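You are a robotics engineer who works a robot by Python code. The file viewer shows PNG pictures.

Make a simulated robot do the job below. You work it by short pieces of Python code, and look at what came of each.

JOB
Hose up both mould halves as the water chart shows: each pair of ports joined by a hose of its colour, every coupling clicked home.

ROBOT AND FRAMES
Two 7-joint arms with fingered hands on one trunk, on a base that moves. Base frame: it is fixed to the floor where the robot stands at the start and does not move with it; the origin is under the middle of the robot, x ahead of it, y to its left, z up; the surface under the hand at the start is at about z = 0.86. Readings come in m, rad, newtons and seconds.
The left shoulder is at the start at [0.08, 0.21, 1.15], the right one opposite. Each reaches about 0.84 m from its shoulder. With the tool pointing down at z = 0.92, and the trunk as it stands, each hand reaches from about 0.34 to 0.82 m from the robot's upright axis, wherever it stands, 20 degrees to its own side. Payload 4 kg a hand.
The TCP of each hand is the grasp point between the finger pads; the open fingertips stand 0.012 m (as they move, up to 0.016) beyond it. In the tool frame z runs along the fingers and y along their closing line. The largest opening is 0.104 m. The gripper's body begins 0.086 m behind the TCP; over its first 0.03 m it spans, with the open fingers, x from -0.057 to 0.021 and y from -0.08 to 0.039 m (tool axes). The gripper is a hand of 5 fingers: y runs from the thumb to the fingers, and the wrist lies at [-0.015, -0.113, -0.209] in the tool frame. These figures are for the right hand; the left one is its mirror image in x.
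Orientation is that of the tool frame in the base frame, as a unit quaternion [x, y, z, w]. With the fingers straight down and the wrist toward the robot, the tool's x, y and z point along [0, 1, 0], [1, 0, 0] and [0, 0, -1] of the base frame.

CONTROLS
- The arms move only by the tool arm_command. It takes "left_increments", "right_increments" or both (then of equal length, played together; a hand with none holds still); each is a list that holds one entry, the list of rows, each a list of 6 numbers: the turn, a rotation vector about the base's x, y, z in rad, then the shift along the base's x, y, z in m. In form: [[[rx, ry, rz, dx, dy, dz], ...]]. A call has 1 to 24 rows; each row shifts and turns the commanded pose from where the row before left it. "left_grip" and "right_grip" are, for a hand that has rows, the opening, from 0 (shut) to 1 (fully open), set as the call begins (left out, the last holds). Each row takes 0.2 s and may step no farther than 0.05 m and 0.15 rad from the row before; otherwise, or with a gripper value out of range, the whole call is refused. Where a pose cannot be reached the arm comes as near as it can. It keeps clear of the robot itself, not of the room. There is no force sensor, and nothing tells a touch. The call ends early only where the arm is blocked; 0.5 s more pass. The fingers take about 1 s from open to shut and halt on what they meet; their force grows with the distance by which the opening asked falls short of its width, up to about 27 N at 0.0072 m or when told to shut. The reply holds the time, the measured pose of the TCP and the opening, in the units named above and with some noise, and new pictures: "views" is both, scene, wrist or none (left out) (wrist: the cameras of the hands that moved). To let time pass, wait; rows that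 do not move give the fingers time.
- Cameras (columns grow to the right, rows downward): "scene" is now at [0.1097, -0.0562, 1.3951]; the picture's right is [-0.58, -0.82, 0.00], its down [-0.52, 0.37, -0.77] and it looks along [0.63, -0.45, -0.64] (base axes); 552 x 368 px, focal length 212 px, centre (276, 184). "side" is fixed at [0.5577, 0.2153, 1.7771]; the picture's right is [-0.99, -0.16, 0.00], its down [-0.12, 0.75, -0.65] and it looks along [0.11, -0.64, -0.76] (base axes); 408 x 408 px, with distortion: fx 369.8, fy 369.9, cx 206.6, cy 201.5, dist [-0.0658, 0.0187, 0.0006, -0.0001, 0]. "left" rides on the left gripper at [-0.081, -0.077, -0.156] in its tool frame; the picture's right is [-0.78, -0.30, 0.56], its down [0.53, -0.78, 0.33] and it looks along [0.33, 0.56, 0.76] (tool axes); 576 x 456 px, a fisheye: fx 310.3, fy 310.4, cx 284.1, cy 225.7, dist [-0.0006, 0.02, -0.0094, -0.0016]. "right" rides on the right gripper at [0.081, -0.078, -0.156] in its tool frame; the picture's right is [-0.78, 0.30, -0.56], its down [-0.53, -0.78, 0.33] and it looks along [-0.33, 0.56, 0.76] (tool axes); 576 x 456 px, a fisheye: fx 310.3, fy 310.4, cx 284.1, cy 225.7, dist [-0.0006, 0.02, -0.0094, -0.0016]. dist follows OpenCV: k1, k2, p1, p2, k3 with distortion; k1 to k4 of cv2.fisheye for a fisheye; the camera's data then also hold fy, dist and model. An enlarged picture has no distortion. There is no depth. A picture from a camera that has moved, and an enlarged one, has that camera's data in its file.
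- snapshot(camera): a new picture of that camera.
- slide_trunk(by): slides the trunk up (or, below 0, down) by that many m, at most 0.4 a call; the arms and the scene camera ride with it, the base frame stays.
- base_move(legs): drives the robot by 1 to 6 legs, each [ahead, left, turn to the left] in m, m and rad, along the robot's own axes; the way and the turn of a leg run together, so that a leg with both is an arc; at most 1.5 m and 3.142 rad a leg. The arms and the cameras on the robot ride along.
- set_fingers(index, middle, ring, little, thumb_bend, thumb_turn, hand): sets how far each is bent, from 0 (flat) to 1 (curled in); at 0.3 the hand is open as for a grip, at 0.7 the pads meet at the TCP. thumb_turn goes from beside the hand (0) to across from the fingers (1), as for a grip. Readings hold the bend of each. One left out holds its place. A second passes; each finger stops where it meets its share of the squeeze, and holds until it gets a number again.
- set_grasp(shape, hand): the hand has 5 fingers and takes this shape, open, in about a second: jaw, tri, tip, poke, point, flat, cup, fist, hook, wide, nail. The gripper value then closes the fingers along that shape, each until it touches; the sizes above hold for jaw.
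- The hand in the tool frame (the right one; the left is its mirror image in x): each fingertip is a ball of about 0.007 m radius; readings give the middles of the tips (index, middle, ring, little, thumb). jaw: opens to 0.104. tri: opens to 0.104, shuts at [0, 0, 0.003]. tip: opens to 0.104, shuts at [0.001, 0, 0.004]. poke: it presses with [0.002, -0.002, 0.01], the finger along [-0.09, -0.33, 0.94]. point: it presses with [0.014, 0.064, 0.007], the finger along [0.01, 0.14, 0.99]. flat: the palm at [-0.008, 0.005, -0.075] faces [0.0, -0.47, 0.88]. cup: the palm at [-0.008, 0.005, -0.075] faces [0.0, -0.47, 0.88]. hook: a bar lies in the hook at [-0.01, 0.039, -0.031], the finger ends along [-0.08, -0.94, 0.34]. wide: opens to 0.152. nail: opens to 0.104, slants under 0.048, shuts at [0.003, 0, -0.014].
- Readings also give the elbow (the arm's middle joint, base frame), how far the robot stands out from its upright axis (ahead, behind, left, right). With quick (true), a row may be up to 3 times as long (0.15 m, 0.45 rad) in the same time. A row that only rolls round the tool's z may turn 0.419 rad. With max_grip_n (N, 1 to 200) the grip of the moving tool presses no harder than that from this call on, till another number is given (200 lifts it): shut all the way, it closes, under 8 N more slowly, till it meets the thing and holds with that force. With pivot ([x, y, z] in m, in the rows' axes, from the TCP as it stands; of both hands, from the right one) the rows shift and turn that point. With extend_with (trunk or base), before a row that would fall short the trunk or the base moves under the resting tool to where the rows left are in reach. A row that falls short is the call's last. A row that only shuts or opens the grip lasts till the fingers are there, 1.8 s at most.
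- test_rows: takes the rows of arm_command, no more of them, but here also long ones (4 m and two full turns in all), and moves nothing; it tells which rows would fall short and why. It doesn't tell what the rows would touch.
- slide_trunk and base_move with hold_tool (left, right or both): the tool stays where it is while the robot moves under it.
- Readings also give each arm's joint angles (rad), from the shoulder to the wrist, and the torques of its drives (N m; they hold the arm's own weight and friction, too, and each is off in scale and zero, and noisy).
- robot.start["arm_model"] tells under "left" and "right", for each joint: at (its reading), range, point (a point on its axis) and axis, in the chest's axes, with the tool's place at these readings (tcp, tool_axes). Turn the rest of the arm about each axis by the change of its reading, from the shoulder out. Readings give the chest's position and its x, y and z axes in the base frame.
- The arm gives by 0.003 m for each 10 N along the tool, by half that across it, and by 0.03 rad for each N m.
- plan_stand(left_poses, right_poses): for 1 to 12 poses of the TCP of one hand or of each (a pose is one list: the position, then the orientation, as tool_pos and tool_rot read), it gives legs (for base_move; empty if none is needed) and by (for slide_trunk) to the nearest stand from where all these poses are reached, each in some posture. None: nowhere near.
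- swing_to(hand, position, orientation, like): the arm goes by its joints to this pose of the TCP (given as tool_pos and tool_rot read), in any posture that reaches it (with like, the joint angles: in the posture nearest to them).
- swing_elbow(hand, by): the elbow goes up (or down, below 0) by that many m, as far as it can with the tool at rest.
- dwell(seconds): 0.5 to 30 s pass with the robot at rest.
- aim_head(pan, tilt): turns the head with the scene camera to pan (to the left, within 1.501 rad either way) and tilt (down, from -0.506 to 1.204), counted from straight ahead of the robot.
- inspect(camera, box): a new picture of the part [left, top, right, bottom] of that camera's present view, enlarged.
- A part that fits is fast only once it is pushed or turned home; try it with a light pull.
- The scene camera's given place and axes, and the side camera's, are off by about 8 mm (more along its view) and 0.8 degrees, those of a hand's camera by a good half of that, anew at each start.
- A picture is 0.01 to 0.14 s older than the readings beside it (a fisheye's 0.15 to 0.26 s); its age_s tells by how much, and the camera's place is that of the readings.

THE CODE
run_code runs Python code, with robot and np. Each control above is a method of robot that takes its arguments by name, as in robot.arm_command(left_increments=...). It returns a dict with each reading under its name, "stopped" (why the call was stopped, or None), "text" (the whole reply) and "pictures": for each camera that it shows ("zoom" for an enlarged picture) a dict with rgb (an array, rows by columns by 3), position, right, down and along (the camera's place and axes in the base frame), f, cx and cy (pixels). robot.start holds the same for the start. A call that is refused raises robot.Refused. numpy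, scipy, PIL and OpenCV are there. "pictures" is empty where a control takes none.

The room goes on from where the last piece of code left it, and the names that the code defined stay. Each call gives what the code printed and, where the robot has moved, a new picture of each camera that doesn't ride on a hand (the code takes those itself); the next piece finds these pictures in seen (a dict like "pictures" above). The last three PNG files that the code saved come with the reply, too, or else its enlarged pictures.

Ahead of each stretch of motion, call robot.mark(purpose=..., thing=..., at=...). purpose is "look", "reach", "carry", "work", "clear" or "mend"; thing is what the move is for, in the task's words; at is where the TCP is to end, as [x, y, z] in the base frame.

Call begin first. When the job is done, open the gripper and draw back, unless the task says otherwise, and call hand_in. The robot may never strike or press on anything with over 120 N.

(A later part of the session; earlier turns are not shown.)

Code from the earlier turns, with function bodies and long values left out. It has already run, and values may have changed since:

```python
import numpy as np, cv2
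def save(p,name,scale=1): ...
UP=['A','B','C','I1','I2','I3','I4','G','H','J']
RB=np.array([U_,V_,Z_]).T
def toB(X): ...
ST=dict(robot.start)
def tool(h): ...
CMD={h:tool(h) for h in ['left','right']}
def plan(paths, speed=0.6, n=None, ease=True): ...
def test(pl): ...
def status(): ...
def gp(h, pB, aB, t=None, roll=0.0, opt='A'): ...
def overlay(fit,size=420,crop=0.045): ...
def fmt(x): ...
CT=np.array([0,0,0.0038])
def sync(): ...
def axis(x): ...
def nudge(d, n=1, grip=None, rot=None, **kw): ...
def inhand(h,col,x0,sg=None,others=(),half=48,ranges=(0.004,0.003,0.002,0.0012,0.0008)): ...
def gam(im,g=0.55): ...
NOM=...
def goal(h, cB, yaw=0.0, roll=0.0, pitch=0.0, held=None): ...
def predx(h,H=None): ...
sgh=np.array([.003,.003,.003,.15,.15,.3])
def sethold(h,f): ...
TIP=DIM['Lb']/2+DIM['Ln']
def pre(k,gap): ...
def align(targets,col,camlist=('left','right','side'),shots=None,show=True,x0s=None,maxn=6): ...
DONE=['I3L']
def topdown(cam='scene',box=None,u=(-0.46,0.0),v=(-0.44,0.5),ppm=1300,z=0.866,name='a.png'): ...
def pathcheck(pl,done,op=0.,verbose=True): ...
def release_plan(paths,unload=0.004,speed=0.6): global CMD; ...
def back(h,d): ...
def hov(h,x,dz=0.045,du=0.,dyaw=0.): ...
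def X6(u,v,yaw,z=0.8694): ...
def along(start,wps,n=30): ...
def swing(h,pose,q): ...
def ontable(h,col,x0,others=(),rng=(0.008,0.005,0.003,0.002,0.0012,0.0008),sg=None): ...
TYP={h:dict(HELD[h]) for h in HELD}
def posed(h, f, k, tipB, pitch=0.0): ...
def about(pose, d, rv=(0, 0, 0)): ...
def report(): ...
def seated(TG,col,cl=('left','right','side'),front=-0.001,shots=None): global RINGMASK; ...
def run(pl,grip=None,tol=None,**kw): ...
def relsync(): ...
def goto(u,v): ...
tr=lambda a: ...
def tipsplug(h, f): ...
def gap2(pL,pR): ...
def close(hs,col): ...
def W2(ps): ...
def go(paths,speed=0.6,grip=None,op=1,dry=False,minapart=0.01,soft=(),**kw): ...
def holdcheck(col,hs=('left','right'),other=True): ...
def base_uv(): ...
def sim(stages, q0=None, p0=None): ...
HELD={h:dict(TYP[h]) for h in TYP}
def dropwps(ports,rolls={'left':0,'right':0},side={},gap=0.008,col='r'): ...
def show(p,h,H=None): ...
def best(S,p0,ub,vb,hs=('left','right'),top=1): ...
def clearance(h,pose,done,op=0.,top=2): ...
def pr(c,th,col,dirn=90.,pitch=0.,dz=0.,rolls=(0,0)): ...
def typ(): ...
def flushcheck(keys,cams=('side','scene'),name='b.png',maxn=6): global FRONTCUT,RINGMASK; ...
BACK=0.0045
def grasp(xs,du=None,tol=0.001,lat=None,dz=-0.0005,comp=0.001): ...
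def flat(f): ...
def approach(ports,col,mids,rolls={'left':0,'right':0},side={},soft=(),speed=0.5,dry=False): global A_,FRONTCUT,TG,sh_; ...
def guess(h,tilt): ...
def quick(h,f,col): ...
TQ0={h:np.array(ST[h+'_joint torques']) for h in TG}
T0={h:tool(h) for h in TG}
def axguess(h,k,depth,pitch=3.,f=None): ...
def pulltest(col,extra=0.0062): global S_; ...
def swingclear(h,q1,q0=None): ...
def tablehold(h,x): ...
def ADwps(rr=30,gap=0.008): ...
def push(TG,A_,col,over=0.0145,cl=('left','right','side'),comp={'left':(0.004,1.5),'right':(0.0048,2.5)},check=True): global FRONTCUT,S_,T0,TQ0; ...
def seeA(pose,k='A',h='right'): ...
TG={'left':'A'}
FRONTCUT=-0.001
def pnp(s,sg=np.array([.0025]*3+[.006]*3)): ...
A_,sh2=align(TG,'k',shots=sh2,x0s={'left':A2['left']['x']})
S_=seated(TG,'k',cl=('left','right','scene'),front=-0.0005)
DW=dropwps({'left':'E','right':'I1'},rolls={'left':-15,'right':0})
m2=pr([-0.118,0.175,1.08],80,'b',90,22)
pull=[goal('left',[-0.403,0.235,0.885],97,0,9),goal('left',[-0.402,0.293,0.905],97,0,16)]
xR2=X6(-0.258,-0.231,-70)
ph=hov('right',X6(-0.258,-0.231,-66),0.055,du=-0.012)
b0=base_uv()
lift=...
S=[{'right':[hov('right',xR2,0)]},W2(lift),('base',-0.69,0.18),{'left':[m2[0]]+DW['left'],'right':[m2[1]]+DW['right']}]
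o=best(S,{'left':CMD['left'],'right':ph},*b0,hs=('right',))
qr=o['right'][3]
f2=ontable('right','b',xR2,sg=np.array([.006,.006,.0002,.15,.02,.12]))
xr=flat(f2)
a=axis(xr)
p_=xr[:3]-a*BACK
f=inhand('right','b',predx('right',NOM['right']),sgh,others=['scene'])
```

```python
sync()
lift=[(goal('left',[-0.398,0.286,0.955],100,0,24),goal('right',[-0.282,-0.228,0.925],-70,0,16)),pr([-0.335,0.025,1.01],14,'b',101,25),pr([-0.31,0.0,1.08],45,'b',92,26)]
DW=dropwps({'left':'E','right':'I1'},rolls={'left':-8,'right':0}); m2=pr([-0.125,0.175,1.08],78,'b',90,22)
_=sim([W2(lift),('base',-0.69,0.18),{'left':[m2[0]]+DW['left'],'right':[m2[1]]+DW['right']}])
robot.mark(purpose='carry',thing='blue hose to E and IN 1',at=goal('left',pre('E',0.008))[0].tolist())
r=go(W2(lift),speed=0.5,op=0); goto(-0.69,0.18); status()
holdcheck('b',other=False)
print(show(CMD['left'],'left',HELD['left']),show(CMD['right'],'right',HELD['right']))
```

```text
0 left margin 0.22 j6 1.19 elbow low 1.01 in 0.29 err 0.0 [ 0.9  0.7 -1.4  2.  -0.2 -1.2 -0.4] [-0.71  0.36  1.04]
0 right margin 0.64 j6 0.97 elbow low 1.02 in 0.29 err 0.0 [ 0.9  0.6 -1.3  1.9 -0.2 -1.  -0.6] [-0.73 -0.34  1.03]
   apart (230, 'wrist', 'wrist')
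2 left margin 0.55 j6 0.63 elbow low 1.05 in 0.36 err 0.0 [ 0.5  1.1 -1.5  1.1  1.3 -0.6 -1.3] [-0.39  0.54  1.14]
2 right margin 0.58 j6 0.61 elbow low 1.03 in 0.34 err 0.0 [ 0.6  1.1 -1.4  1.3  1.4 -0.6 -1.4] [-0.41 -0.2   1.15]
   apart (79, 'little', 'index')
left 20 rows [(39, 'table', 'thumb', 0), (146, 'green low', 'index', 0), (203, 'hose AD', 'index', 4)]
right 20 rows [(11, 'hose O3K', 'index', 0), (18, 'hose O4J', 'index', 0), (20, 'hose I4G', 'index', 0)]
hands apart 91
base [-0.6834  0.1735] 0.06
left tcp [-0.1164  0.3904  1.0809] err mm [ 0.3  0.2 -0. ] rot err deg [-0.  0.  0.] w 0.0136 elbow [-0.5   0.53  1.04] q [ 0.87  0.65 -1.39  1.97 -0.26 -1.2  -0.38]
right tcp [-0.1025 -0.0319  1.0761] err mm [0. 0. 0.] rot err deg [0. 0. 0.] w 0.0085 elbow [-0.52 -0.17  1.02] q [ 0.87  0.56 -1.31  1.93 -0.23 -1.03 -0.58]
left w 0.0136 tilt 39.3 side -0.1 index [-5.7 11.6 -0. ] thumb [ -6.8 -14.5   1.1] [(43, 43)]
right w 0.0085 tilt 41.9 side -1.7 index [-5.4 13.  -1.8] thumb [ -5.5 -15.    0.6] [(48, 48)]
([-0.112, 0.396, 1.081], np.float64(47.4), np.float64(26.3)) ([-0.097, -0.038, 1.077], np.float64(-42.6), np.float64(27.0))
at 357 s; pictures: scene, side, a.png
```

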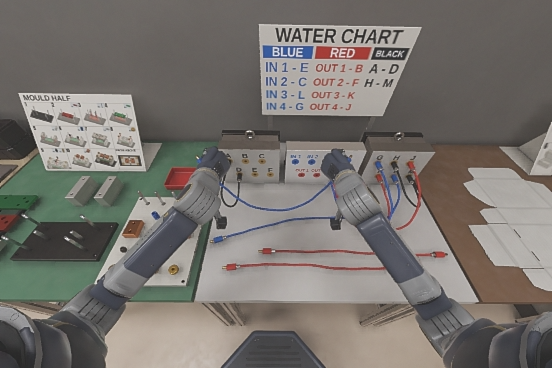

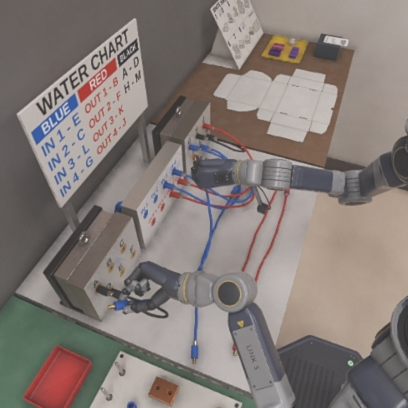

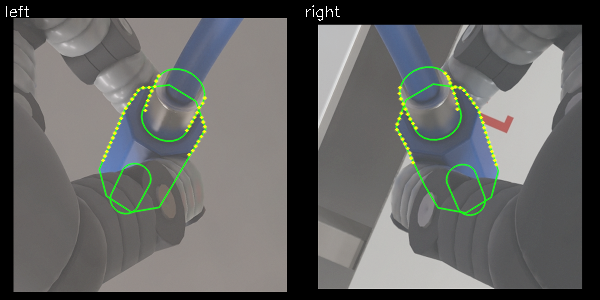

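```python
def dropwps(ports,rolls={'left':0,'right':0},side={},gap=0.008,col='r',pitch=4.):
    W={}
    for h,k in ports.items():
        pe=pre(k,gap)-[0,0,TIP*np.sin(np.radians(pitch))]; lo=k not in UP; sv=side.get(h,0.); sg=1 if h=='left' else -1
        W[h]=[goal(h,np.r_[pe[:2]+[-0.045,sv+0.004*sg],1.02 if lo else 1.04],4*sg,rolls[h],20),goal(h,pe+[-0.012,sv*0.8,0.03 if lo else 0.012],0,rolls[h],pitch+6),goal(h,pe,0,rolls[h],pitch)]
    return W
m2=pr([-0.12,0.178,1.08],76,'b',90,26)
approach({'left':'E','right':'I1'},'b',[m2],rolls={'left':-8,'right':0}); status()
```

```text
left 19 rows [(29, 'hose AD', 'thumb', 18), (31, 'plug D', 'thumb', 18), (33, 'face', 'thumb', 18)]
right 19 rows [(33, 'face', 'thumb', 18), (79, 'hose I3L', 'thumb', 18), (83, 'plug I3', 'thumb', 18)]
hands apart 79
left E tip mm [-6.6 -0.2 -1.5] front [-20.9  -0.2  -3. ] yaw -0.0 pitch 5.7 [(41, 43), (29, 32), (56, 64)] sh [ 0.  -0.2  0.2  0.2 -0.   0.3] in tool [4.5 0.7 8.6] [ 0.793 -0.003  0.61 ]
right I1 tip mm [-8.5 -0.2  4.2] front [-22.6  -0.3   1.7] yaw 0.2 pitch 10.1 [(49, 52), (64, 66), (49, 50)] sh [-0.   0.   0.1  0.2 -0.  -0.1] in tool [-3.8 -0.5  7.7] [-0.812 -0.029  0.583]
left w 0.0136 tilt 37.6 side -0.2 index [-7.5 10.8  1. ] thumb [ -8.6 -15.3   2.2] [(41, 43), (29, 32), (56, 64)]
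right w 0.0085 tilt 35.7 side -1.6 index [-5.9 12.9 -1.2] thumb [ -5.8 -15.1   1.3] [(49, 52), (64, 66), (49, 50)]
left tcp [-0.0446  0.2573  0.9141] err mm [-1.1  0.8 -1.4] rot err deg [-0.11 -0.03  0.15] w 0.0136 elbow [-0.38  0.56  1.18] q [ 0.58  1.19 -1.77  1.24  1.24 -0.41 -1.11]
right tcp [-0.0429  0.1037  0.9881] err mm [ 1.2 -1.6  2.5] rot err deg [0.02 0.02 0.09] w 0.0085 elbow [-0.4  -0.22  1.18] q [ 0.66  1.2  -1.61  1.35  1.44 -0.48 -1.32]
at 361 s; pictures: scene, side, a.png
```

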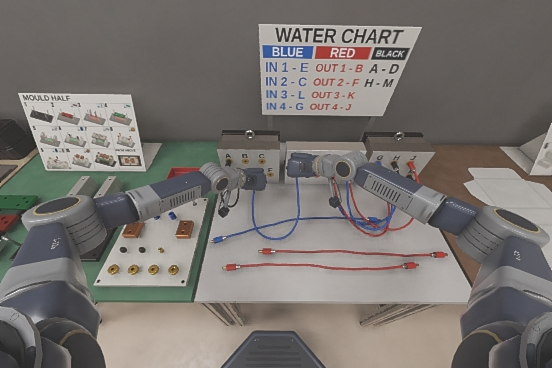

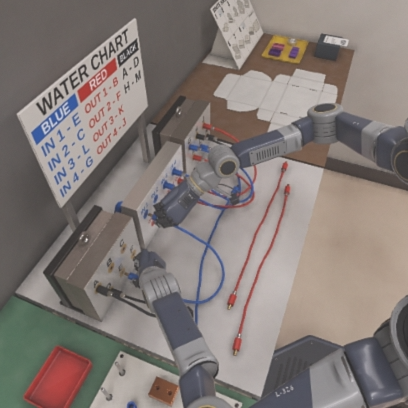

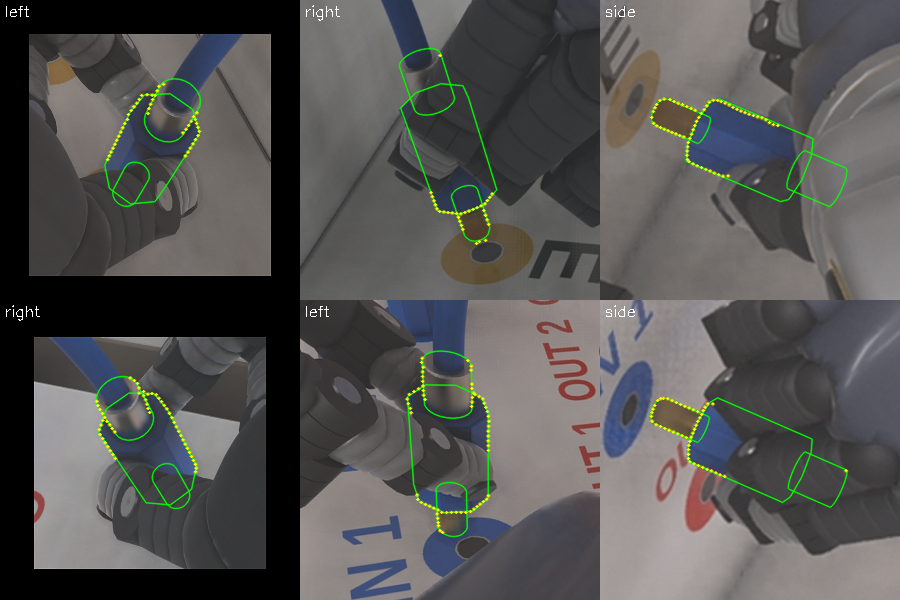

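```python
def push(TG,A_,col,over=0.0145,cl=('left','right','side'),comp={'left':(0.004,1.5),'right':(0.0048,2.5)},check=True):
    global TQ0,T0,C0,FRONTCUT,S_,LATC
    for h in TG: sethold(h,A_[h])
    TQ0={h:np.array(ST[h+'_joint torques']) for h in TG}; T0={h:tool(h) for h in TG}; C0=dict(CMD); first={h:-A_[h]['tip'][0]+0.009 for h in TG}; P={}; off={}; LATC={}
    for h in TG:
        t=A_[h]['tip'].copy(); a=axis(A_[h]['x']); off[h]=a*0.034*[0,1,1]; t[1:]-=a[1:]*0.002
        P[h]=[back(h,[-t[0]*0.6,-t[1],-t[2]*0.9]),back(h,np.array([-t[0]+0.004,-t[1],-t[2]])+off[h]*0.15),back(h,np.array([first[h],-t[1],-t[2]+0.0008])+off[h]*0.8)]
    run(plan(P,n=5,ease=False),tol=0.03); report()
    mv={h:((tool(h)[0]-T0[h][0])@RB)[0]-first[h] for h in TG}
    if check and min(mv.values())<-0.005: print('not entered?'); return False
    P={}
    for h in TG:
        R=CMD[h][1]; th=-(R[:,1]@RB); th[0]=0; th/=np.linalg.norm(th); ax=np.cross(th,[1.,0,0]); sg=1 if h=='left' else -1
        hand=np.degrees(np.arcsin((R[:,2]@RB)[0])); lean=np.clip(39-hand,0,6); d,ang=comp[h]; rest=-A_[h]['front'][0]+over-first[h]; LATC[h]=th*d
        P[h]=[about(CMD[h],np.array([rest*f,0,0])+th*d*g+off[h]*0.2,ax*ang*g-th*sg*lean*g) for f,g in ((0.45,0.6),(1,1))]
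    run(plan(P,n=5,ease=False),tol=0.035); report()
    FRONTCUT=-0.003; S_=seated(TG,col,cl=cl)
    for h in TG: tipsplug(h,S_[h])
    return True
def pulltest(col,extra=0.0075,cl=('left','right','side')):
    global S_
    d={}
    for h in TG:
        e=((CMD[h][0]-C0[h][0])-(tool(h)[0]-T0[h][0]))@RB; d[h]=np.array([-e[0]-extra,0,0])-LATC[h]*0.8
    print({h:(np.array(d[h])*1000).round(1) for h in d})
    nudge(d,n=4,tol=0.03); report(); S_=seated(TG,col,front=-0.0005,cl=cl)
for h in TG: sethold(h,A_[h])
robot.mark(purpose='work',thing='blue hose couplings into E and IN 1',at=goal('left',pre('E',-0.0143))[0].tolist())
r=run(plan({h:[posed(h,A_[h],TG[h],[-0.002,0,0],A_[h]['x'][4]-np.radians(1.0))] for h in TG},n=2,ease=False))
A_,sh_=align(TG,'b',maxn=4)
```

```text
left E tip mm [-2.7 -1.   0.3] front [-16.9  -1.   -0.9] yaw -0.0 pitch 5.0 [(40, 43), (30, 30), (56, 63)] sh [ 0.  -0.2  0.3  0.2 -0.   0.4] in tool [4.6 0.7 8.7] [ 0.795 -0.004  0.607]
right I1 tip mm [-2.5 -0.5  0.4] front [-16.6  -0.6  -2.1] yaw 0.2 pitch 10.1 [(48, 48), (52, 54), (45, 45)] sh [-0.  -0.   0.2  0.2 -0.  -0.1] in tool [-3.7 -0.5  7.5] [-0.821 -0.023  0.571]
at 362 s; pictures: scene, side, a.png
```

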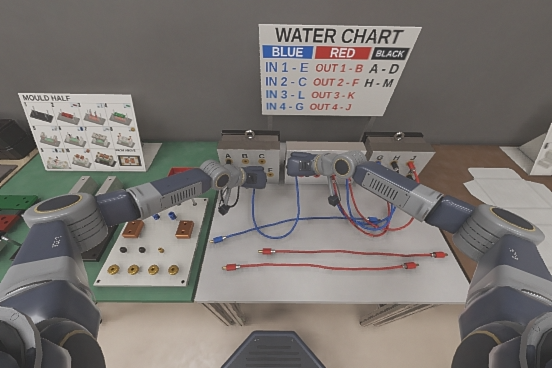

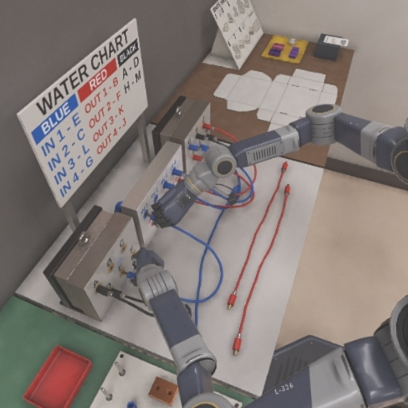

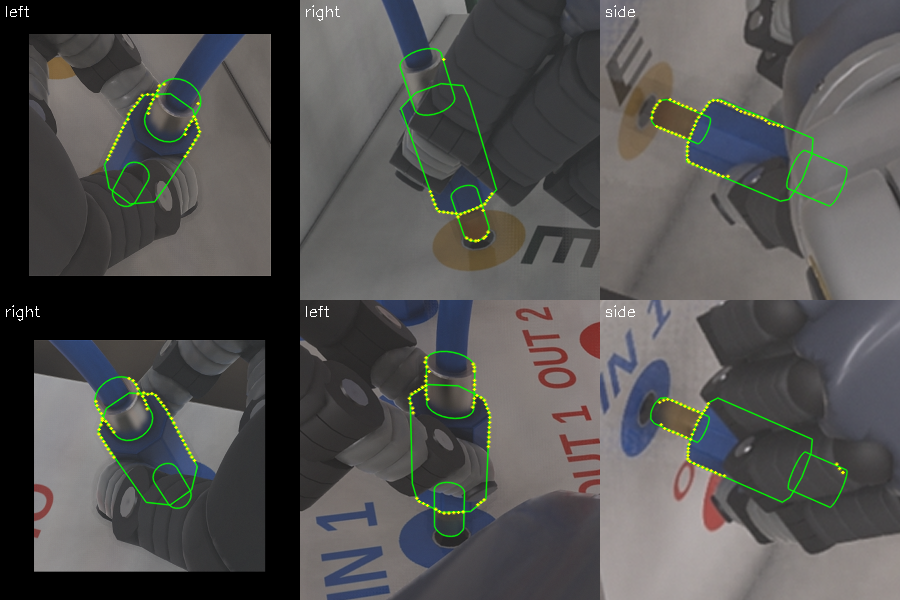

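```python
push(TG,A_,'b')
```

```text
left moved [11.2  0.5  2.4] force [1.5 2.6 3.7] 0.0137
right moved [ 9.1 -0.1  3. ] force [ 5.3 -0.   0.6] 0.0082
left moved [20.2  1.8  3.6] force [10.6  6.4  7.5] 0.0139
right moved [19.9 -1.9  5.4] force [20.6 -1.4 -0.4] 0.0081
left E front mm [0.1 0.  0. ] sd 0.26 yaw -0.2 pitch 0.2 [(44, 46), (12, 14), (11, 12)] in tool [1.7 0.8 8.5] [ 0.751 -0.027  0.66 ]
right I1 front mm [-0.1  0.  -0.1] sd 0.23 yaw -0.3 pitch 0.9 [(34, 38), (43, 45), (3, 3)] in tool [-0.8  0.5  7. ] [-0.724 -0.087  0.685]
left w 0.0139 tilt 41.3 side -1.6 index [-5.7 10.6  2.3] thumb [ -7.2 -15.1   1.9] [(44, 46), (12, 14), (11, 12)]
right w 0.0081 tilt 43.4 side -5.0 index [-3.8 11.8 -0.4] thumb [ -5.1 -13.6   1.4] [(34, 38), (43, 45), (3, 3)]
at 365 s; pictures: scene, side, a.png
```

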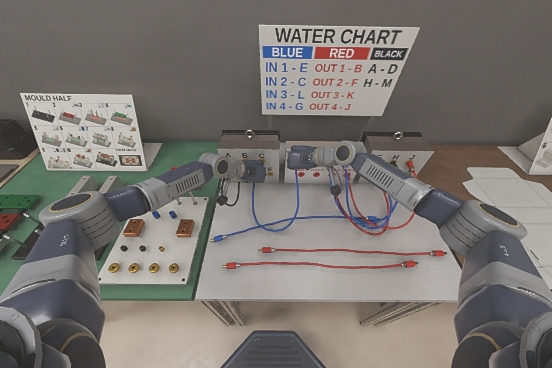

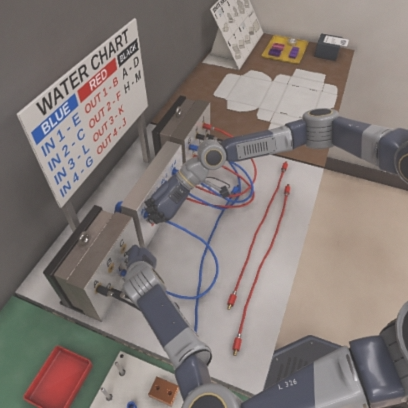

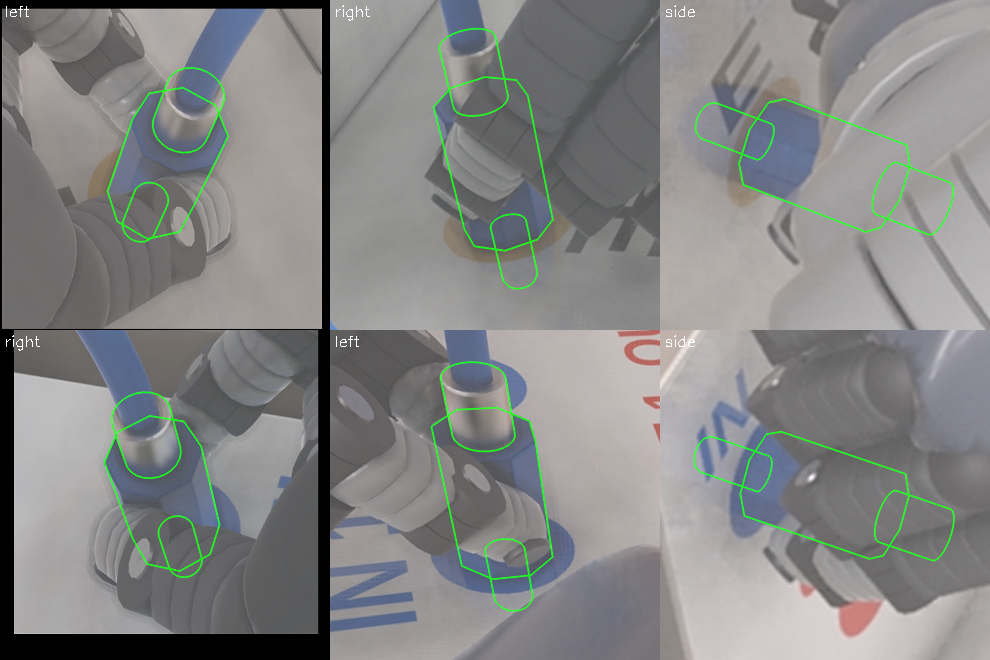

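```python
pulltest('b')
D2=DONE+['I1E']
xL=X6(-0.291,0.203,90); xR=X6(-0.298,-0.349,-89)
print(clearance('left',hov('left',xL,0),D2,1,3),clearance('right',hov('right',xR,0),D2,1,3))
for rl in (0,-10,-20): print('F',rl,[clearance('left',p,D2,0,2) for p in dropwps({'left':'F'},rolls={'left':rl})['left'][1:]+[goal('left',pre('F',-0.0143),0,rl,held=TYP['left'])]])
for rl in (-20,-25,-30,-35,-40): print('O2',rl,[clearance('right',p,D2,0,3) for p in [goal('right',pre('O2',0.008),0,rl,4,held=TYP['right']),goal('right',pre('O2',-0.0143),0,rl,held=TYP['right']),goal('right',pre('O2',-0.0183),0,rl,held=TYP['right'])]],gap2(goal('left',pre('F',0),0,0),goal('right',pre('O2',0),0,rl)))
```

```text
{'left': array([-18.7,  -3.2,  -0.4]), 'right': array([-18.7,   3.8,  -0. ])}
left moved [17.6  2.3  3.2] force [-7.3  5.1  5.2] 0.0133
right moved [15.3 -1.5  4.1] force [-5.2 -1.7  0.8] 0.007
left E front mm [-1.1  0.4  0.1] sd 0.45 yaw -2.6 pitch -0.3 [(44, 45), (6, 7), (12, 16)] in tool [3.8 0.8 8.6] [0.742 0.023 0.67 ]
right I1 front mm [-0.2 -0.1 -0.2] sd 0.23 yaw 0.6 pitch 1.3 [(33, 37), (41, 41), (4, 4)] in tool [-2.8 -0.   7.9] [-0.72  -0.058  0.692]
[(13, 'hose I1E', 'index'), (33, 'table', 'middle'), (157, 'hose AD', 'little')] [(32, 'leg', 'thumb'), (33, 'table', 'middle'), (59, 'hose O4J', 'index')]
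F 0 [[(41, 'hose I1E', 'thumb'), (42, 'plug E', 'thumb')], [(26, 'hose I1E', 'thumb'), (29, 'plug E', 'thumb')], [(9, 'face', 'little'), (23, 'plug E', 'thumb')]]
F -10 [[(43, 'hose I1E', 'thumb'), (44, 'plug E', 'thumb')], [(30, 'hose I1E', 'thumb'), (31, 'plug E', 'thumb')], [(9, 'face', 'little'), (26, 'plug E', 'thumb')]]
F -20 [[(41, 'hose I1E', 'little'), (44, 'plug I1', 'little')], [(33, 'plug E', 'thumb'), (34, 'hose I1E', 'thumb')], [(9, 'face', 'little'), (29, 'plug E', 'thumb')]]
O2 -20 [[(0, 'hose I3L', 'thumb'), (32, 'hose I1E', 'ring'), (33, 'plug O3', 'thumb')], [(-4, 'hose I3L', 'thumb'), (9, 'face', 'little'), (12, 'plug I3', 'thumb')], [(-4, 'hose I3L', 'thumb'), (5, 'face', 'little'), (8, 'plug I3', 'thumb')]] (99, 'ring', 'little')
O2 -25 [[(5, 'hose I3L', 'thumb'), (24, 'hose I1E', 'little'), (29, 'plug I1', 'little')], [(2, 'hose I3L', 'thumb'), (9, 'face', 'little'), (13, 'plug I3', 'thumb')], [(2, 'hose I3L', 'thumb'), (5, 'face', 'little'), (10, 'plug I3', 'thumb')]] (91, 'ring', 'little')
O2 -30 [[(10, 'hose I3L', 'thumb'), (16, 'hose I1E', 'little'), (24, 'plug I1', 'little')], [(7, 'hose I3L', 'thumb'), (9, 'face', 'little'), (13, 'plug I1', 'little')], [(5, 'face', 'little'), (7, 'hose I3L', 'thumb'), (12, 'plug I1', 'little')]] (83, 'ring', 'little')
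O2 -35 [[(8, 'hose I1E', 'little'), (15, 'hose I3L', 'thumb'), (19, 'plug I1', 'little')], [(7, 'plug I1', 'little'), (9, 'face', 'little'), (9, 'hose I1E', 'little')], [(5, 'face', 'little'), (5, 'plug I1', 'little'), (10, 'hose I1E', 'little')]] (76, 'ring', 'little')
O2 -40 [[(1, 'hose I1E', 'palm'), (16, 'plug I1', 'little'), (20, 'hose I3L', 'thumb')], [(1, 'plug I1', 'little'), (3, 'hose I1E', 'palm'), (9, 'face', 'little')], [(0, 'plug I1', 'little'), (3, 'hose I1E', 'palm'), (5, 'face', 'little')]] (69, 'ring', 'little')
at 366 s; pictures: scene, side, a.png
```

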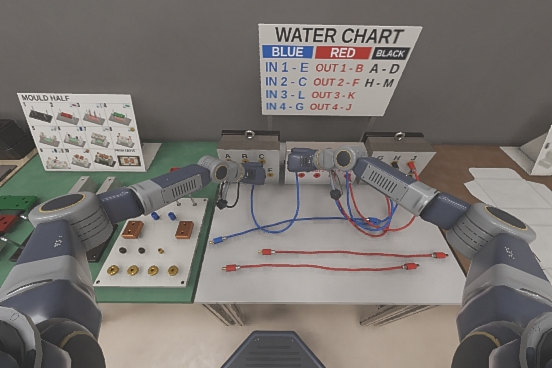

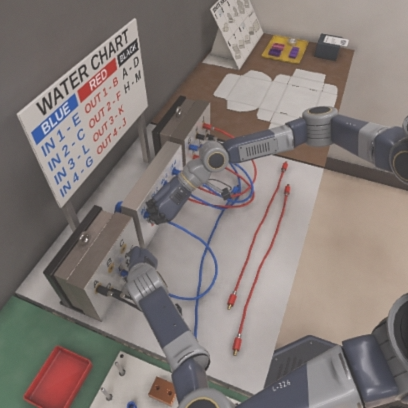

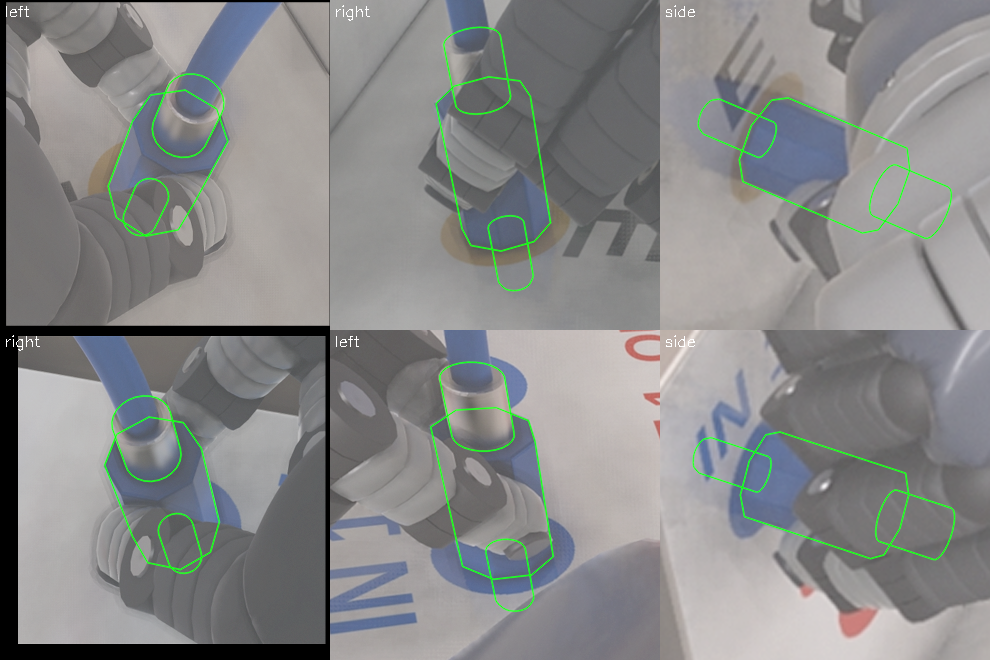

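```python
DONE.append('I1E'); relsync(); typ()
rel={'left':[back('left',[-0.014,-0.002,0.035]),goal('left',[-0.07,0.26,1.03],6),goal('left',[-0.12,0.39,1.07],45)],
     'right':[back('right',[-0.012,0.0,0.025]),goal('right',[-0.07,0.08,1.05],-10),goal('right',[-0.12,-0.08,1.07],-45)]}
pl=release_plan(rel,unload=0.005); pathcheck(pl,DONE,1); t=test(pl)['text']; assert 'every row is in reach' in t
robot.mark(purpose='clear',thing='blue hose IN 1 - E',at=rel['left'][-1][0].tolist())
r=run(pl,grip={'left':0.31,'right':0.31})
_=flushcheck(['E','I1','D','A'])
def O2wps(rr=-30,pitch=3.):
    W=dropwps({'left':'F'},rolls={'left':-5},pitch=pitch); pe=pre('O2',0.008)-[0,0,TIP*np.sin(np.radians(pitch))]
    W['right']=[goal('right',[-0.085,0.04,1.02],-4,rr*0.75,18),goal('right',pe+[-0.014,0.008,0.03],0,rr,pitch+5),goal('right',pe,0,rr,pitch)]
    return W
DW=O2wps(); m2=pr([-0.125,0.115,1.08],76,'r',90,26,rolls=(0,-8))
lift=[(goal('left',[-0.303,0.193,0.925],90,0,17),goal('right',[-0.305,-0.339,0.925],-89,0,17)),pr([-0.31,-0.073,1.01],14,'r',89,25),pr([-0.30,-0.07,1.08],45,'r',90,26)]
for ub,vb in [(-0.85,-0.07),(-0.82,-0.07)]:
  for vp in (0.10,0.16):
    S=[{'left':[hov('left',xL,0)],'right':[hov('right',xR,0)]},W2(lift),('base',-0.69,vp),{'left':[m2[0]]+DW['left'],'right':[m2[1]]+DW['right']}]
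    best(S,{'left':hov('left',xL,0.05),'right':hov('right',xR,0.05)},ub,vb)
```

```text
left 16 rows [(5, 'plug E', 'index', 0), (11, 'face', 'thumb', 0), (16, 'plug D', 'thumb', 0), (17, 'hose I1E', 'index', 0)]
right 16 rows [(5, 'plug I1', 'index', 0), (7, 'face', 'thumb', 0), (16, 'hose I1E', 'index', 0), (68, 'plug I3', 'thumb', 0)]
hands apart 84
E front mm [-0.4  0.3  0.1] sd 0.65 yaw -1.9 pitch -0.4 [(0, 0), (55, 55)]
I1 front mm [-0.2 -0.1 -0.1] sd 0.27 yaw 0.2 pitch 0.3 [(66, 66), (46, 46)]
D front mm [ 0.4 -0.3 -0.5] sd 0.29 yaw 1.5 pitch 2.5 [(35, 50), (61, 61)]
A front mm [ 0.   0.4 -0. ] sd 0.26 yaw -1.7 pitch 0.5 [(63, 67), (59, 59)]
-0.85 -0.07 left ((0.34), (1.02), [((0.61), (1.3), (1.01)), ((0.5), (1.18), (1.01)), ((0.5), (0.59), (1.02))], ([ 0.5 ,  0.52, -1.  ,  1.47, -0.41, -1.42,  0.26]), ([ 0.6 ,  1.02, -1.47,  1.15,  1.39, -0.64, -1.51]))
-0.85 -0.07 right ((0.4), (1.04), [((0.59), (1.32), (1.03)), ((0.4), (1.2), (1.04)), ((0.51), (0.82), (1.1))], ([ 0.69,  0.64, -1.3 ,  1.51, -0.26, -1.44,  0.37]), ([ 0.35,  1.23, -1.67,  1.13,  0.99, -0.82, -1.01]))
-0.85 -0.07 left ((0.34), (1.02), [((0.61), (1.3), (1.01)), ((0.5), (1.18), (1.01)), ((0.5), (0.61), (1.02))], ([ 0.5 ,  0.52, -1.  ,  1.47, -0.41, -1.42,  0.26]), ([ 0.44,  1.01, -1.42,  1.12,  1.23, -0.63, -1.33]))
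-0.85 -0.07 right ((0.4), (1.04), [((0.59), (1.32), (1.03)), ((0.4), (1.2), (1.04)), ((0.5), (0.68), (1.1))], ([ 0.69,  0.64, -1.3 ,  1.51, -0.26, -1.44,  0.37]), ([ 0.5 ,  1.31, -1.82,  1.18,  1.14, -0.71, -1.08]))
-0.82 -0.07 left ((0.25), (1.01), [((0.59), (1.32), (1.0)), ((0.4), (1.19), (1.0)), ((0.41), (0.59), (1.02))], ([ 0.59,  0.43, -1.06,  1.59, -0.46, -1.45,  0.23]), ([ 0.6 ,  1.03, -1.48,  1.15,  1.4 , -0.64, -1.51]))
-0.82 -0.07 right ((0.37), (1.03), [((0.56), (1.34), (1.02)), ((0.37), (1.24), (1.02)), ((0.42), (0.82), (1.09))], ([ 0.79,  0.56, -1.36,  1.63, -0.32, -1.47,  0.34]), ([ 0.35,  1.22, -1.67,  1.13,  0.99, -0.82, -1.01]))
-0.82 -0.07 left ((0.25), (1.01), [((0.59), (1.32), (1.0)), ((0.4), (1.19), (1.0)), ((0.41), (0.61), (1.01))], ([ 0.59,  0.43, -1.06,  1.59, -0.46, -1.45,  0.23]), ([ 0.44,  1.01, -1.42,  1.12,  1.23, -0.62, -1.33]))
-0.82 -0.07 right ((0.37), (1.03), [((0.56), (1.34), (1.02)), ((0.37), (1.24), (1.02)), ((0.41), (0.68), (1.1))], ([ 0.79,  0.56, -1.36,  1.63, -0.32, -1.47,  0.34]), ([ 0.5 ,  1.32, -1.82,  1.18,  1.15, -0.71, -1.08]))
at 370 s; pictures: scene, side, b.png
```

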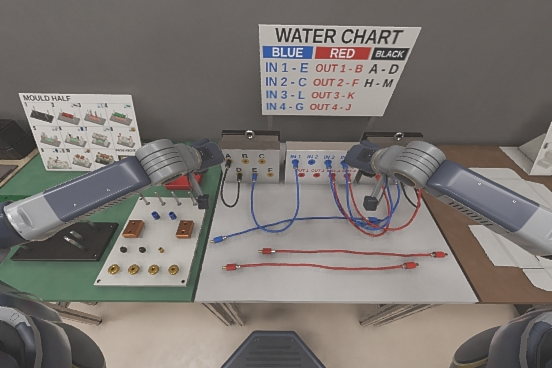

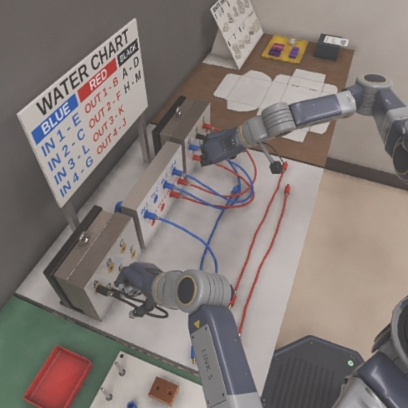

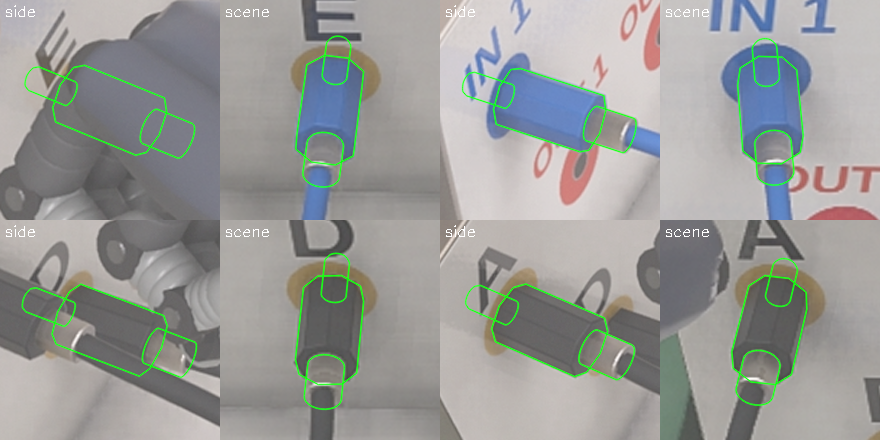

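```python
robot.mark(purpose='reach',thing='red hose for OUT 2 - F',at=hov('left',xL,0.0)[0].tolist())
goto(-0.84,-0.07); b0=base_uv(); _=flushcheck(['E','I1'],name='c.png')
PH={'left':hov('left',xL,0.052,du=-0.01),'right':hov('right',xR,0.05)}
S=[{'left':[hov('left',xL,0)],'right':[hov('right',xR,0)]},W2(lift),('base',-0.69,0.11),{'left':[m2[0]]+DW['left'],'right':[m2[1]]+DW['right']}]
o=best(S,PH,*b0)
cl={h:swingclear(h,o[h][3]) for h in PH}; assert min(cl.values())>12
for h in PH: swing(h,PH[h],o[h][3])
sgf=np.array([.006,.006,.0002,.15,.01,.06])
f1=ontable('left','r',xL,sg=sgf); f2=ontable('right','r',xR,sg=sgf); save(np.hstack([overlay(f1),overlay(f2)]),'a.png')
```

```text
base [-0.8372 -0.0648] -0.57
E front mm [-0.2  0.4 -0.2] sd 0.29 yaw -1.7 pitch 1.0 [(60, 60), (7, 7)]
I1 front mm [-0.1  0.  -0.1] sd 0.25 yaw 0.6 pitch 0.7 [(65, 65), (40, 40)]
-0.83720669597993 -0.06482700561004053 left ((0.31), (1.01), [((0.59), (1.31), (1.01)), ((0.47), (1.19), (1.01)), ((0.47), (0.57), (1.02))], ([ 0.56,  0.46, -1.04,  1.56, -0.45, -1.45,  0.24]), ([ 0.58,  1.04, -1.49,  1.14,  1.4 , -0.62, -1.49]))
-0.83720669597993 -0.06482700561004053 right ((0.4), (1.04), [((0.58), (1.33), (1.03)), ((0.4), (1.21), (1.03)), ((0.48), (0.8), (1.1))], ([ 0.73,  0.61, -1.32,  1.55, -0.28, -1.45,  0.36]), ([ 0.36,  1.24, -1.69,  1.12,  1.01, -0.8 , -1.02]))
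swing left (51, 'hose I1E', 'index') apart (275, 'camera', 'camera') [[-0.28, 0.14, 1.08], [-0.25, 0.14, 1.08], [-0.23, 0.15, 1.06], [-0.24, 0.16, 1.03], [-0.26, 0.18, 0.98], [-0.3, 0.2, 0.92]]
swing right (61, 'hose O4J', 'index') apart (251, 'camera', 'wrist') [[-0.28, -0.31, 1.08], [-0.26, -0.32, 1.06], [-0.25, -0.33, 1.04], [-0.25, -0.34, 1.0], [-0.27, -0.34, 0.96], [-0.3, -0.34, 0.92]]
left u -0.2893 v 0.2026 z 0.8694 yaw 90.5 pitch 0.0 roll 1.5 [(80, 82)] [-0.  0.]
right u -0.2998 v -0.3431 z 0.8690 yaw -88.3 pitch -0.8 roll -1.1 [(86, 87)] [-0. -0.]
at 377 s; pictures: scene, side, c.png, a.png
```

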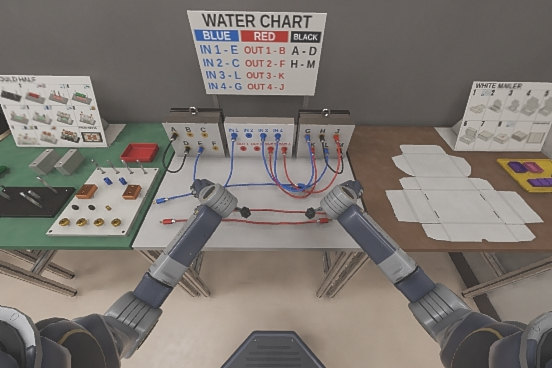

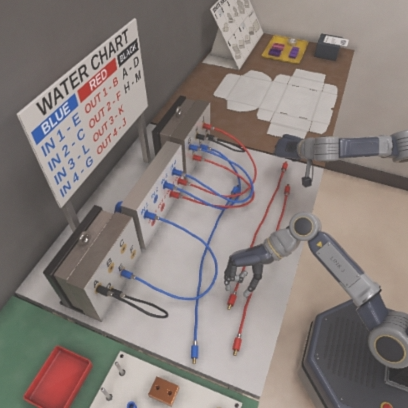

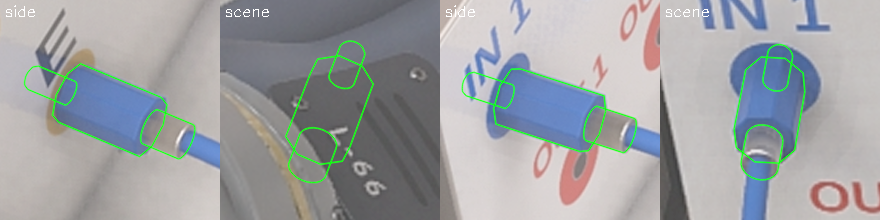

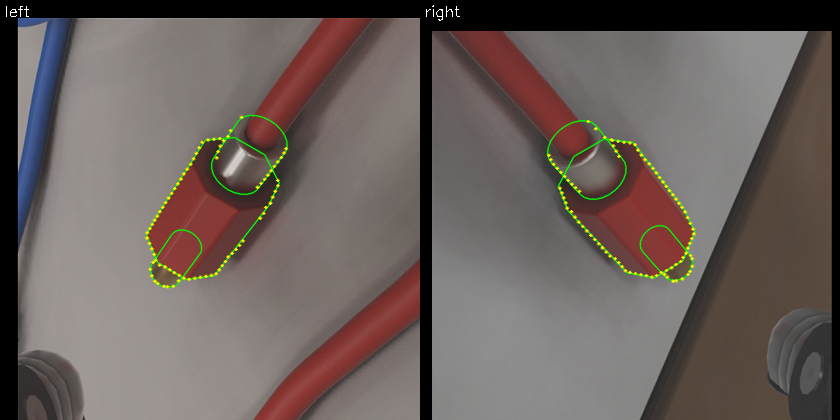

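```python
def grasp(xs,du=None,tol=0.0011,lat=None,dz=-0.0005,comp={'left':0.0012,'right':0.0019}):
    sync(); du=du or {}; lat=lat or {}; tg={}; paths={}
    for h,x in xs.items():
        a=axis(x); p=x[:3]-a*BACK+[0,0,dz]; tg[h]=(p,a); d=du.get(h,0.); l=lat.get(h,0.)
        paths[h]=[gp(h,p+[d*0.85+l,0,0.028],a),gp(h,p+[d*0.35+l,0,0.012],a),gp(h,p+[l,0,-comp[h]],a)]
        if toB(CMD[h][0])[2]<p[2]+0.036: paths[h]=paths[h][1:]
    pl=plan(paths,speed=0.28); run(pl); fix={}
    for h,(p,a) in tg.items():
        T,R=tool(h); e=toB(T+R@CT)-p-[lat.get(h,0.),0,0]; print(h,'pinch error mm',(e*1000).round(1))
        if abs(e[2])>tol or abs(e@a)>0.0028 or np.linalg.norm(e[:2])>0.0035: fix[h]=-e
    if fix: nudge(fix); print('corrected',list(fix))
xl=flat(f1); xr=flat(f2)
grasp({'left':xl,'right':xr},du={'left':-0.004})
F=close(['left','right'],'r')
for h in F: print(fmt(F[h]['x']))
```

```text
left pinch error mm [-2.1 -0.1  0.4]
right pinch error mm [ 0.3 -0.4  2. ]
corrected ['right']
left w 0.0124 tilt 40.7 side 0.6 index [-3.1 12.6 -1.2] thumb [ -3.4 -14.7  -0.1] [(41, 42)]
right w 0.0075 tilt 39.0 side -2.8 index [-6.5 14.7 -0.7] thumb [ -5.7 -12.9   0.1] [(41, 42)]
u -0.2908 v 0.2004 z 0.8689 yaw 90.0 pitch -0.3 roll -0.1
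u -0.2984 v -0.3446 z 0.8714 yaw -90.7 pitch 1.4 roll -0.4
at 381 s; pictures: scene, side, a.png
```

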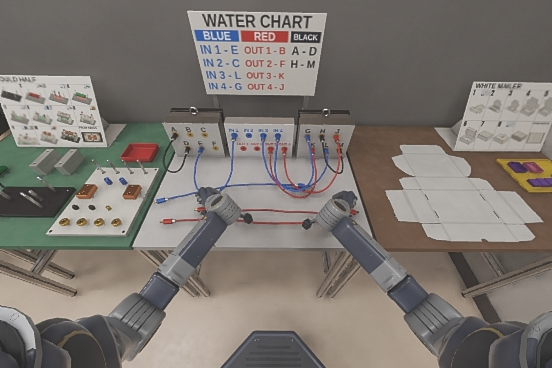

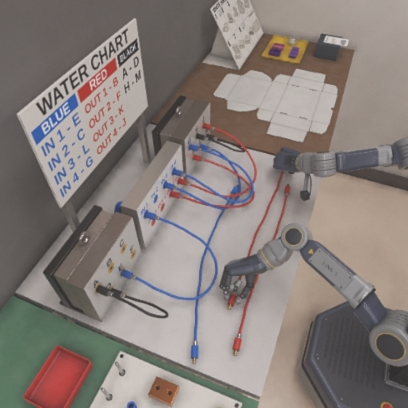

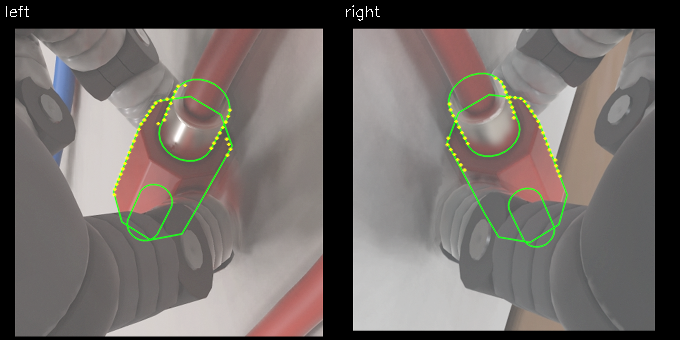

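```python
sync()
lift=[(goal('left',[-0.301,0.193,0.925],90,0,17),goal('right',[-0.304,-0.336,0.925],-89,0,17)),pr([-0.305,-0.071,1.01],14,'r',89.5,25),pr([-0.30,-0.068,1.08],45,'r',90,26)]
robot.mark(purpose='carry',thing='red hose to F and OUT 2',at=goal('left',pre('F',0.008))[0].tolist())
r=go(W2(lift),speed=0.5,op=0); goto(-0.69,0.11)
holdcheck('r',other=False)
def minclear(h,poses,start=None,n=8):
    ps=along(start or poses[0],poses if start else poses[1:],n); return min(clearance(h,p,DONE,0,1)[0] for p in ps)
pe=pre('O2',0.008)-[0,0,TIP*np.sin(np.radians(3))]; res=[]
for rr in (-28,-31):
  pf=goal('right',pe,0,rr,3)
  for dv in (0.0,0.006,0.012):
    p1=goal('right',pe+[-0.014,dv,0.03],0,rr,8); c1=minclear('right',[p1,pf],n=4)
    for v2 in (0.02,0.035,0.05):
      for r2 in (0.3,0.7,1.0):
        p2=goal('right',[-0.085,v2,1.02],-4,rr*r2,18); res.append((min(c1,minclear('right',[p2,p1],n=6)),rr,dv,v2,r2))
for r_ in sorted(res,reverse=True)[:8]: print(r_)
```

```text
left 18 rows [(19, 'hose I1E', 'index', 0), (35, 'table', 'middle', 0), (159, 'hose AD', 'little', 0)]
right 18 rows [(38, 'leg', 'thumb', 0), (38, 'table', 'middle', 0), (60, 'hose O4J', 'index', 0)]
hands apart 93
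base [-0.6974  0.103 ] 0.06
left w 0.011 tilt 38.8 side -1.0 index [-2.6 12.8 -1. ] thumb [ -2.5 -14.    0.1] [(50, 50)]
right w 0.0107 tilt 40.3 side -0.5 index [-6.5 12.9  0.3] thumb [ -7.7 -13.4   2.3] [(43, 43)]
((11, 'hose I3L', 'thumb'), -31, 0.006, 0.05, 1.0)
((11, 'hose I3L', 'thumb'), -31, 0.006, 0.05, 0.7)
((11, 'hose I3L', 'thumb'), -31, 0.006, 0.05, 0.3)
((11, 'hose I3L', 'thumb'), -31, 0.006, 0.035, 1.0)
((11, 'hose I3L', 'thumb'), -31, 0.006, 0.035, 0.7)
((11, 'hose I3L', 'thumb'), -31, 0.006, 0.035, 0.3)
((11, 'hose I3L', 'thumb'), -31, 0.006, 0.02, 1.0)
((11, 'hose I3L', 'thumb'), -31, 0.006, 0.02, 0.7)
at 388 s; pictures: scene, side, a.png
```

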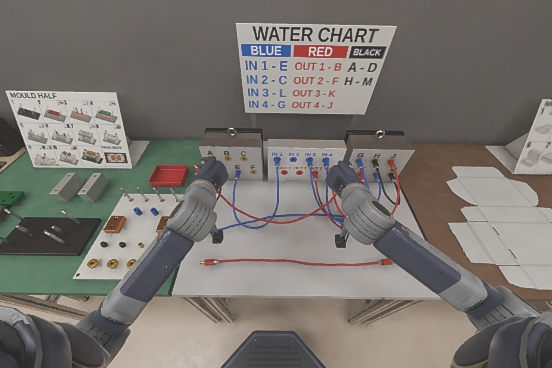

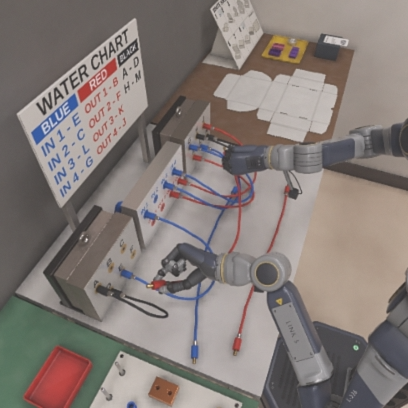

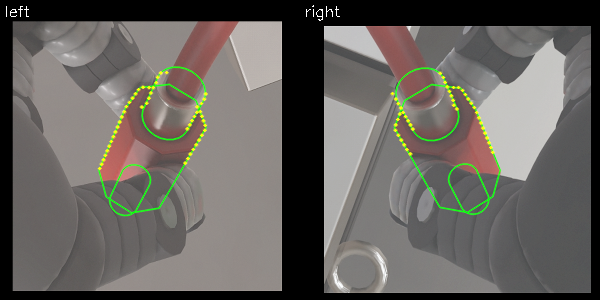

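```python
DW=dropwps({'left':'F'},rolls={'left':-3},pitch=3.)
DW['right']=[goal('right',[-0.085,0.03,1.02],-4,-22,18),goal('right',pe+[-0.014,0.006,0.03],0,-31,8),goal('right',pe,0,-31,3)]
m2=pr([-0.125,0.112,1.08],76,'r',90,26,rolls=(0,-8))
W={'left':[m2[0]]+DW['left'],'right':[m2[1]]+DW['right']}
pl=go(W,speed=0.5,op=0,dry=True)
r=go(W,speed=0.5,op=0); status()
TG={'left':'F','right':'O2'}; FRONTCUT=-0.001; A_,sh_=align(TG,'r',maxn=4)
for h in TG: tipsplug(h,A_[h])
for c_ in sh_: print(c_,sh_[c_]['info'],(sh_[c_]['e']*1000).round(1))
```

```text
left 19 rows [(27, 'hose I1E', 'thumb', 18), (29, 'plug E', 'thumb', 18), (30, 'face', 'thumb', 18)]
right 19 rows [(11, 'hose I3L', 'thumb', 17), (15, 'hose I1E', 'little', 18), (25, 'plug I1', 'little', 18)]
hands apart 73
every row is in reach
left fingertips at the last pose, as now bent (base frame): [[0.801, -0.308, 0.914], [0.769, -0.289, 0.967], [0.778, -0.29, 0.983], [0.784, -0.29, 0.995], [0.807, -0.282, 0.916]]
left {'s': np.float64(0.22437814703244804), 'mg': np.float64(0.49), 'j6': np.float64(0.32), 'elz': np.float64(1.02), 'inn': np.float64(0.35), 'err': np.float64(0.0), 'qend': array([ 0.57,  1.16, -1.7 ,  1.1 ,  1.68, -0.44, -1.56])}
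right {'s': np.float64(0.4720392374579132), 'mg': np.float64(0.47), 'j6': np.float64(0.78), 'elz': np.float64(1.09), 'inn': np.float64(0.33), 'err': np.float64(0.0), 'qend': array([ 0.37,  1.23, -1.71,  1.15,  0.9 , -0.78, -0.93])}
left 19 rows [(27, 'hose I1E', 'thumb', 18), (29, 'plug E', 'thumb', 18), (30, 'face', 'thumb', 18)]
right 19 rows [(11, 'hose I3L', 'thumb', 17), (15, 'hose I1E', 'little', 18), (25, 'plug I1', 'little', 18)]
hands apart 73
left tcp [-0.0418  0.1989  0.9175] err mm [-1.4  2.7  1.5] rot err deg [-0.11 -0.05 -0.28] w 0.0114 elbow [-0.4   0.49  1.17] q [ 0.59  1.16 -1.7   1.13  1.67 -0.44 -1.56]
right tcp [-0.0452  0.0182  0.9182] err mm [-0.5  1.8  0.7] rot err deg [ 0.09 -0.21  0.11] w 0.0119 elbow [-0.36 -0.23  1.18] q [ 0.38  1.21 -1.69  1.18  0.86 -0.8  -0.92]
left F tip mm [-6.2  1.2  2.7] front [-20.4   1.5   1.3] yaw -0.9 pitch 5.7 [(44, 46), (41, 45), (52, 59)] sh [-0.1 -0.1 -0.   0.1 -0.1  0.1] in tool [2.4 0.7 6.7] [ 0.807 -0.007  0.591]
right O2 tip mm [-8.9  3.3  2.4] front [-23.1   3.3   0.7] yaw 0.2 pitch 6.8 [(40, 42), (37, 38), (15, 15)] sh [-0.  -0.1  0.1  0.2  0.1 -0.1] in tool [-5.   1.4  9.5] [-0.797 -0.04   0.603]
left w 0.0114 tilt 36.2 side -0.4 index [-3.8 12.2 -0.3] thumb [ -4.4 -14.7   2.2] [(44, 46), (41, 45), (52, 59)]
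right w 0.0119 tilt 37.1 side -2.3 index [-8.8 12.9  0.7] thumb [ -8.9 -14.    2.3] [(40, 42), (37, 38), (15, 15)]
left [('O2', 58, np.float64(0.009)), ('E', 47, np.float64(0.008)), ('O1', 45, np.float64(0.008)), ('C', 64, np.float64(0.007))] [-0.6  0.9  0.4 -1.2 -1.2  0.6]
right [('F', 37, np.float64(0.007)), ('O3', 40, np.float64(0.006)), ('I2', 36, np.float64(0.004)), ('I3', 55, np.float64(0.004))] [-0.2 -1.7 -1.   1.4  0.9  1.4]
side [('F', 49, np.float64(0.003)), ('O2', 64, np.float64(0.006)), ('E', 39, np.float64(0.003)), ('O1', 44, np.float64(0.001))] [ 0.  -0.   0.1  0.2 -0.1 -0.5]
at 393 s; pictures: scene, side, a.png
```

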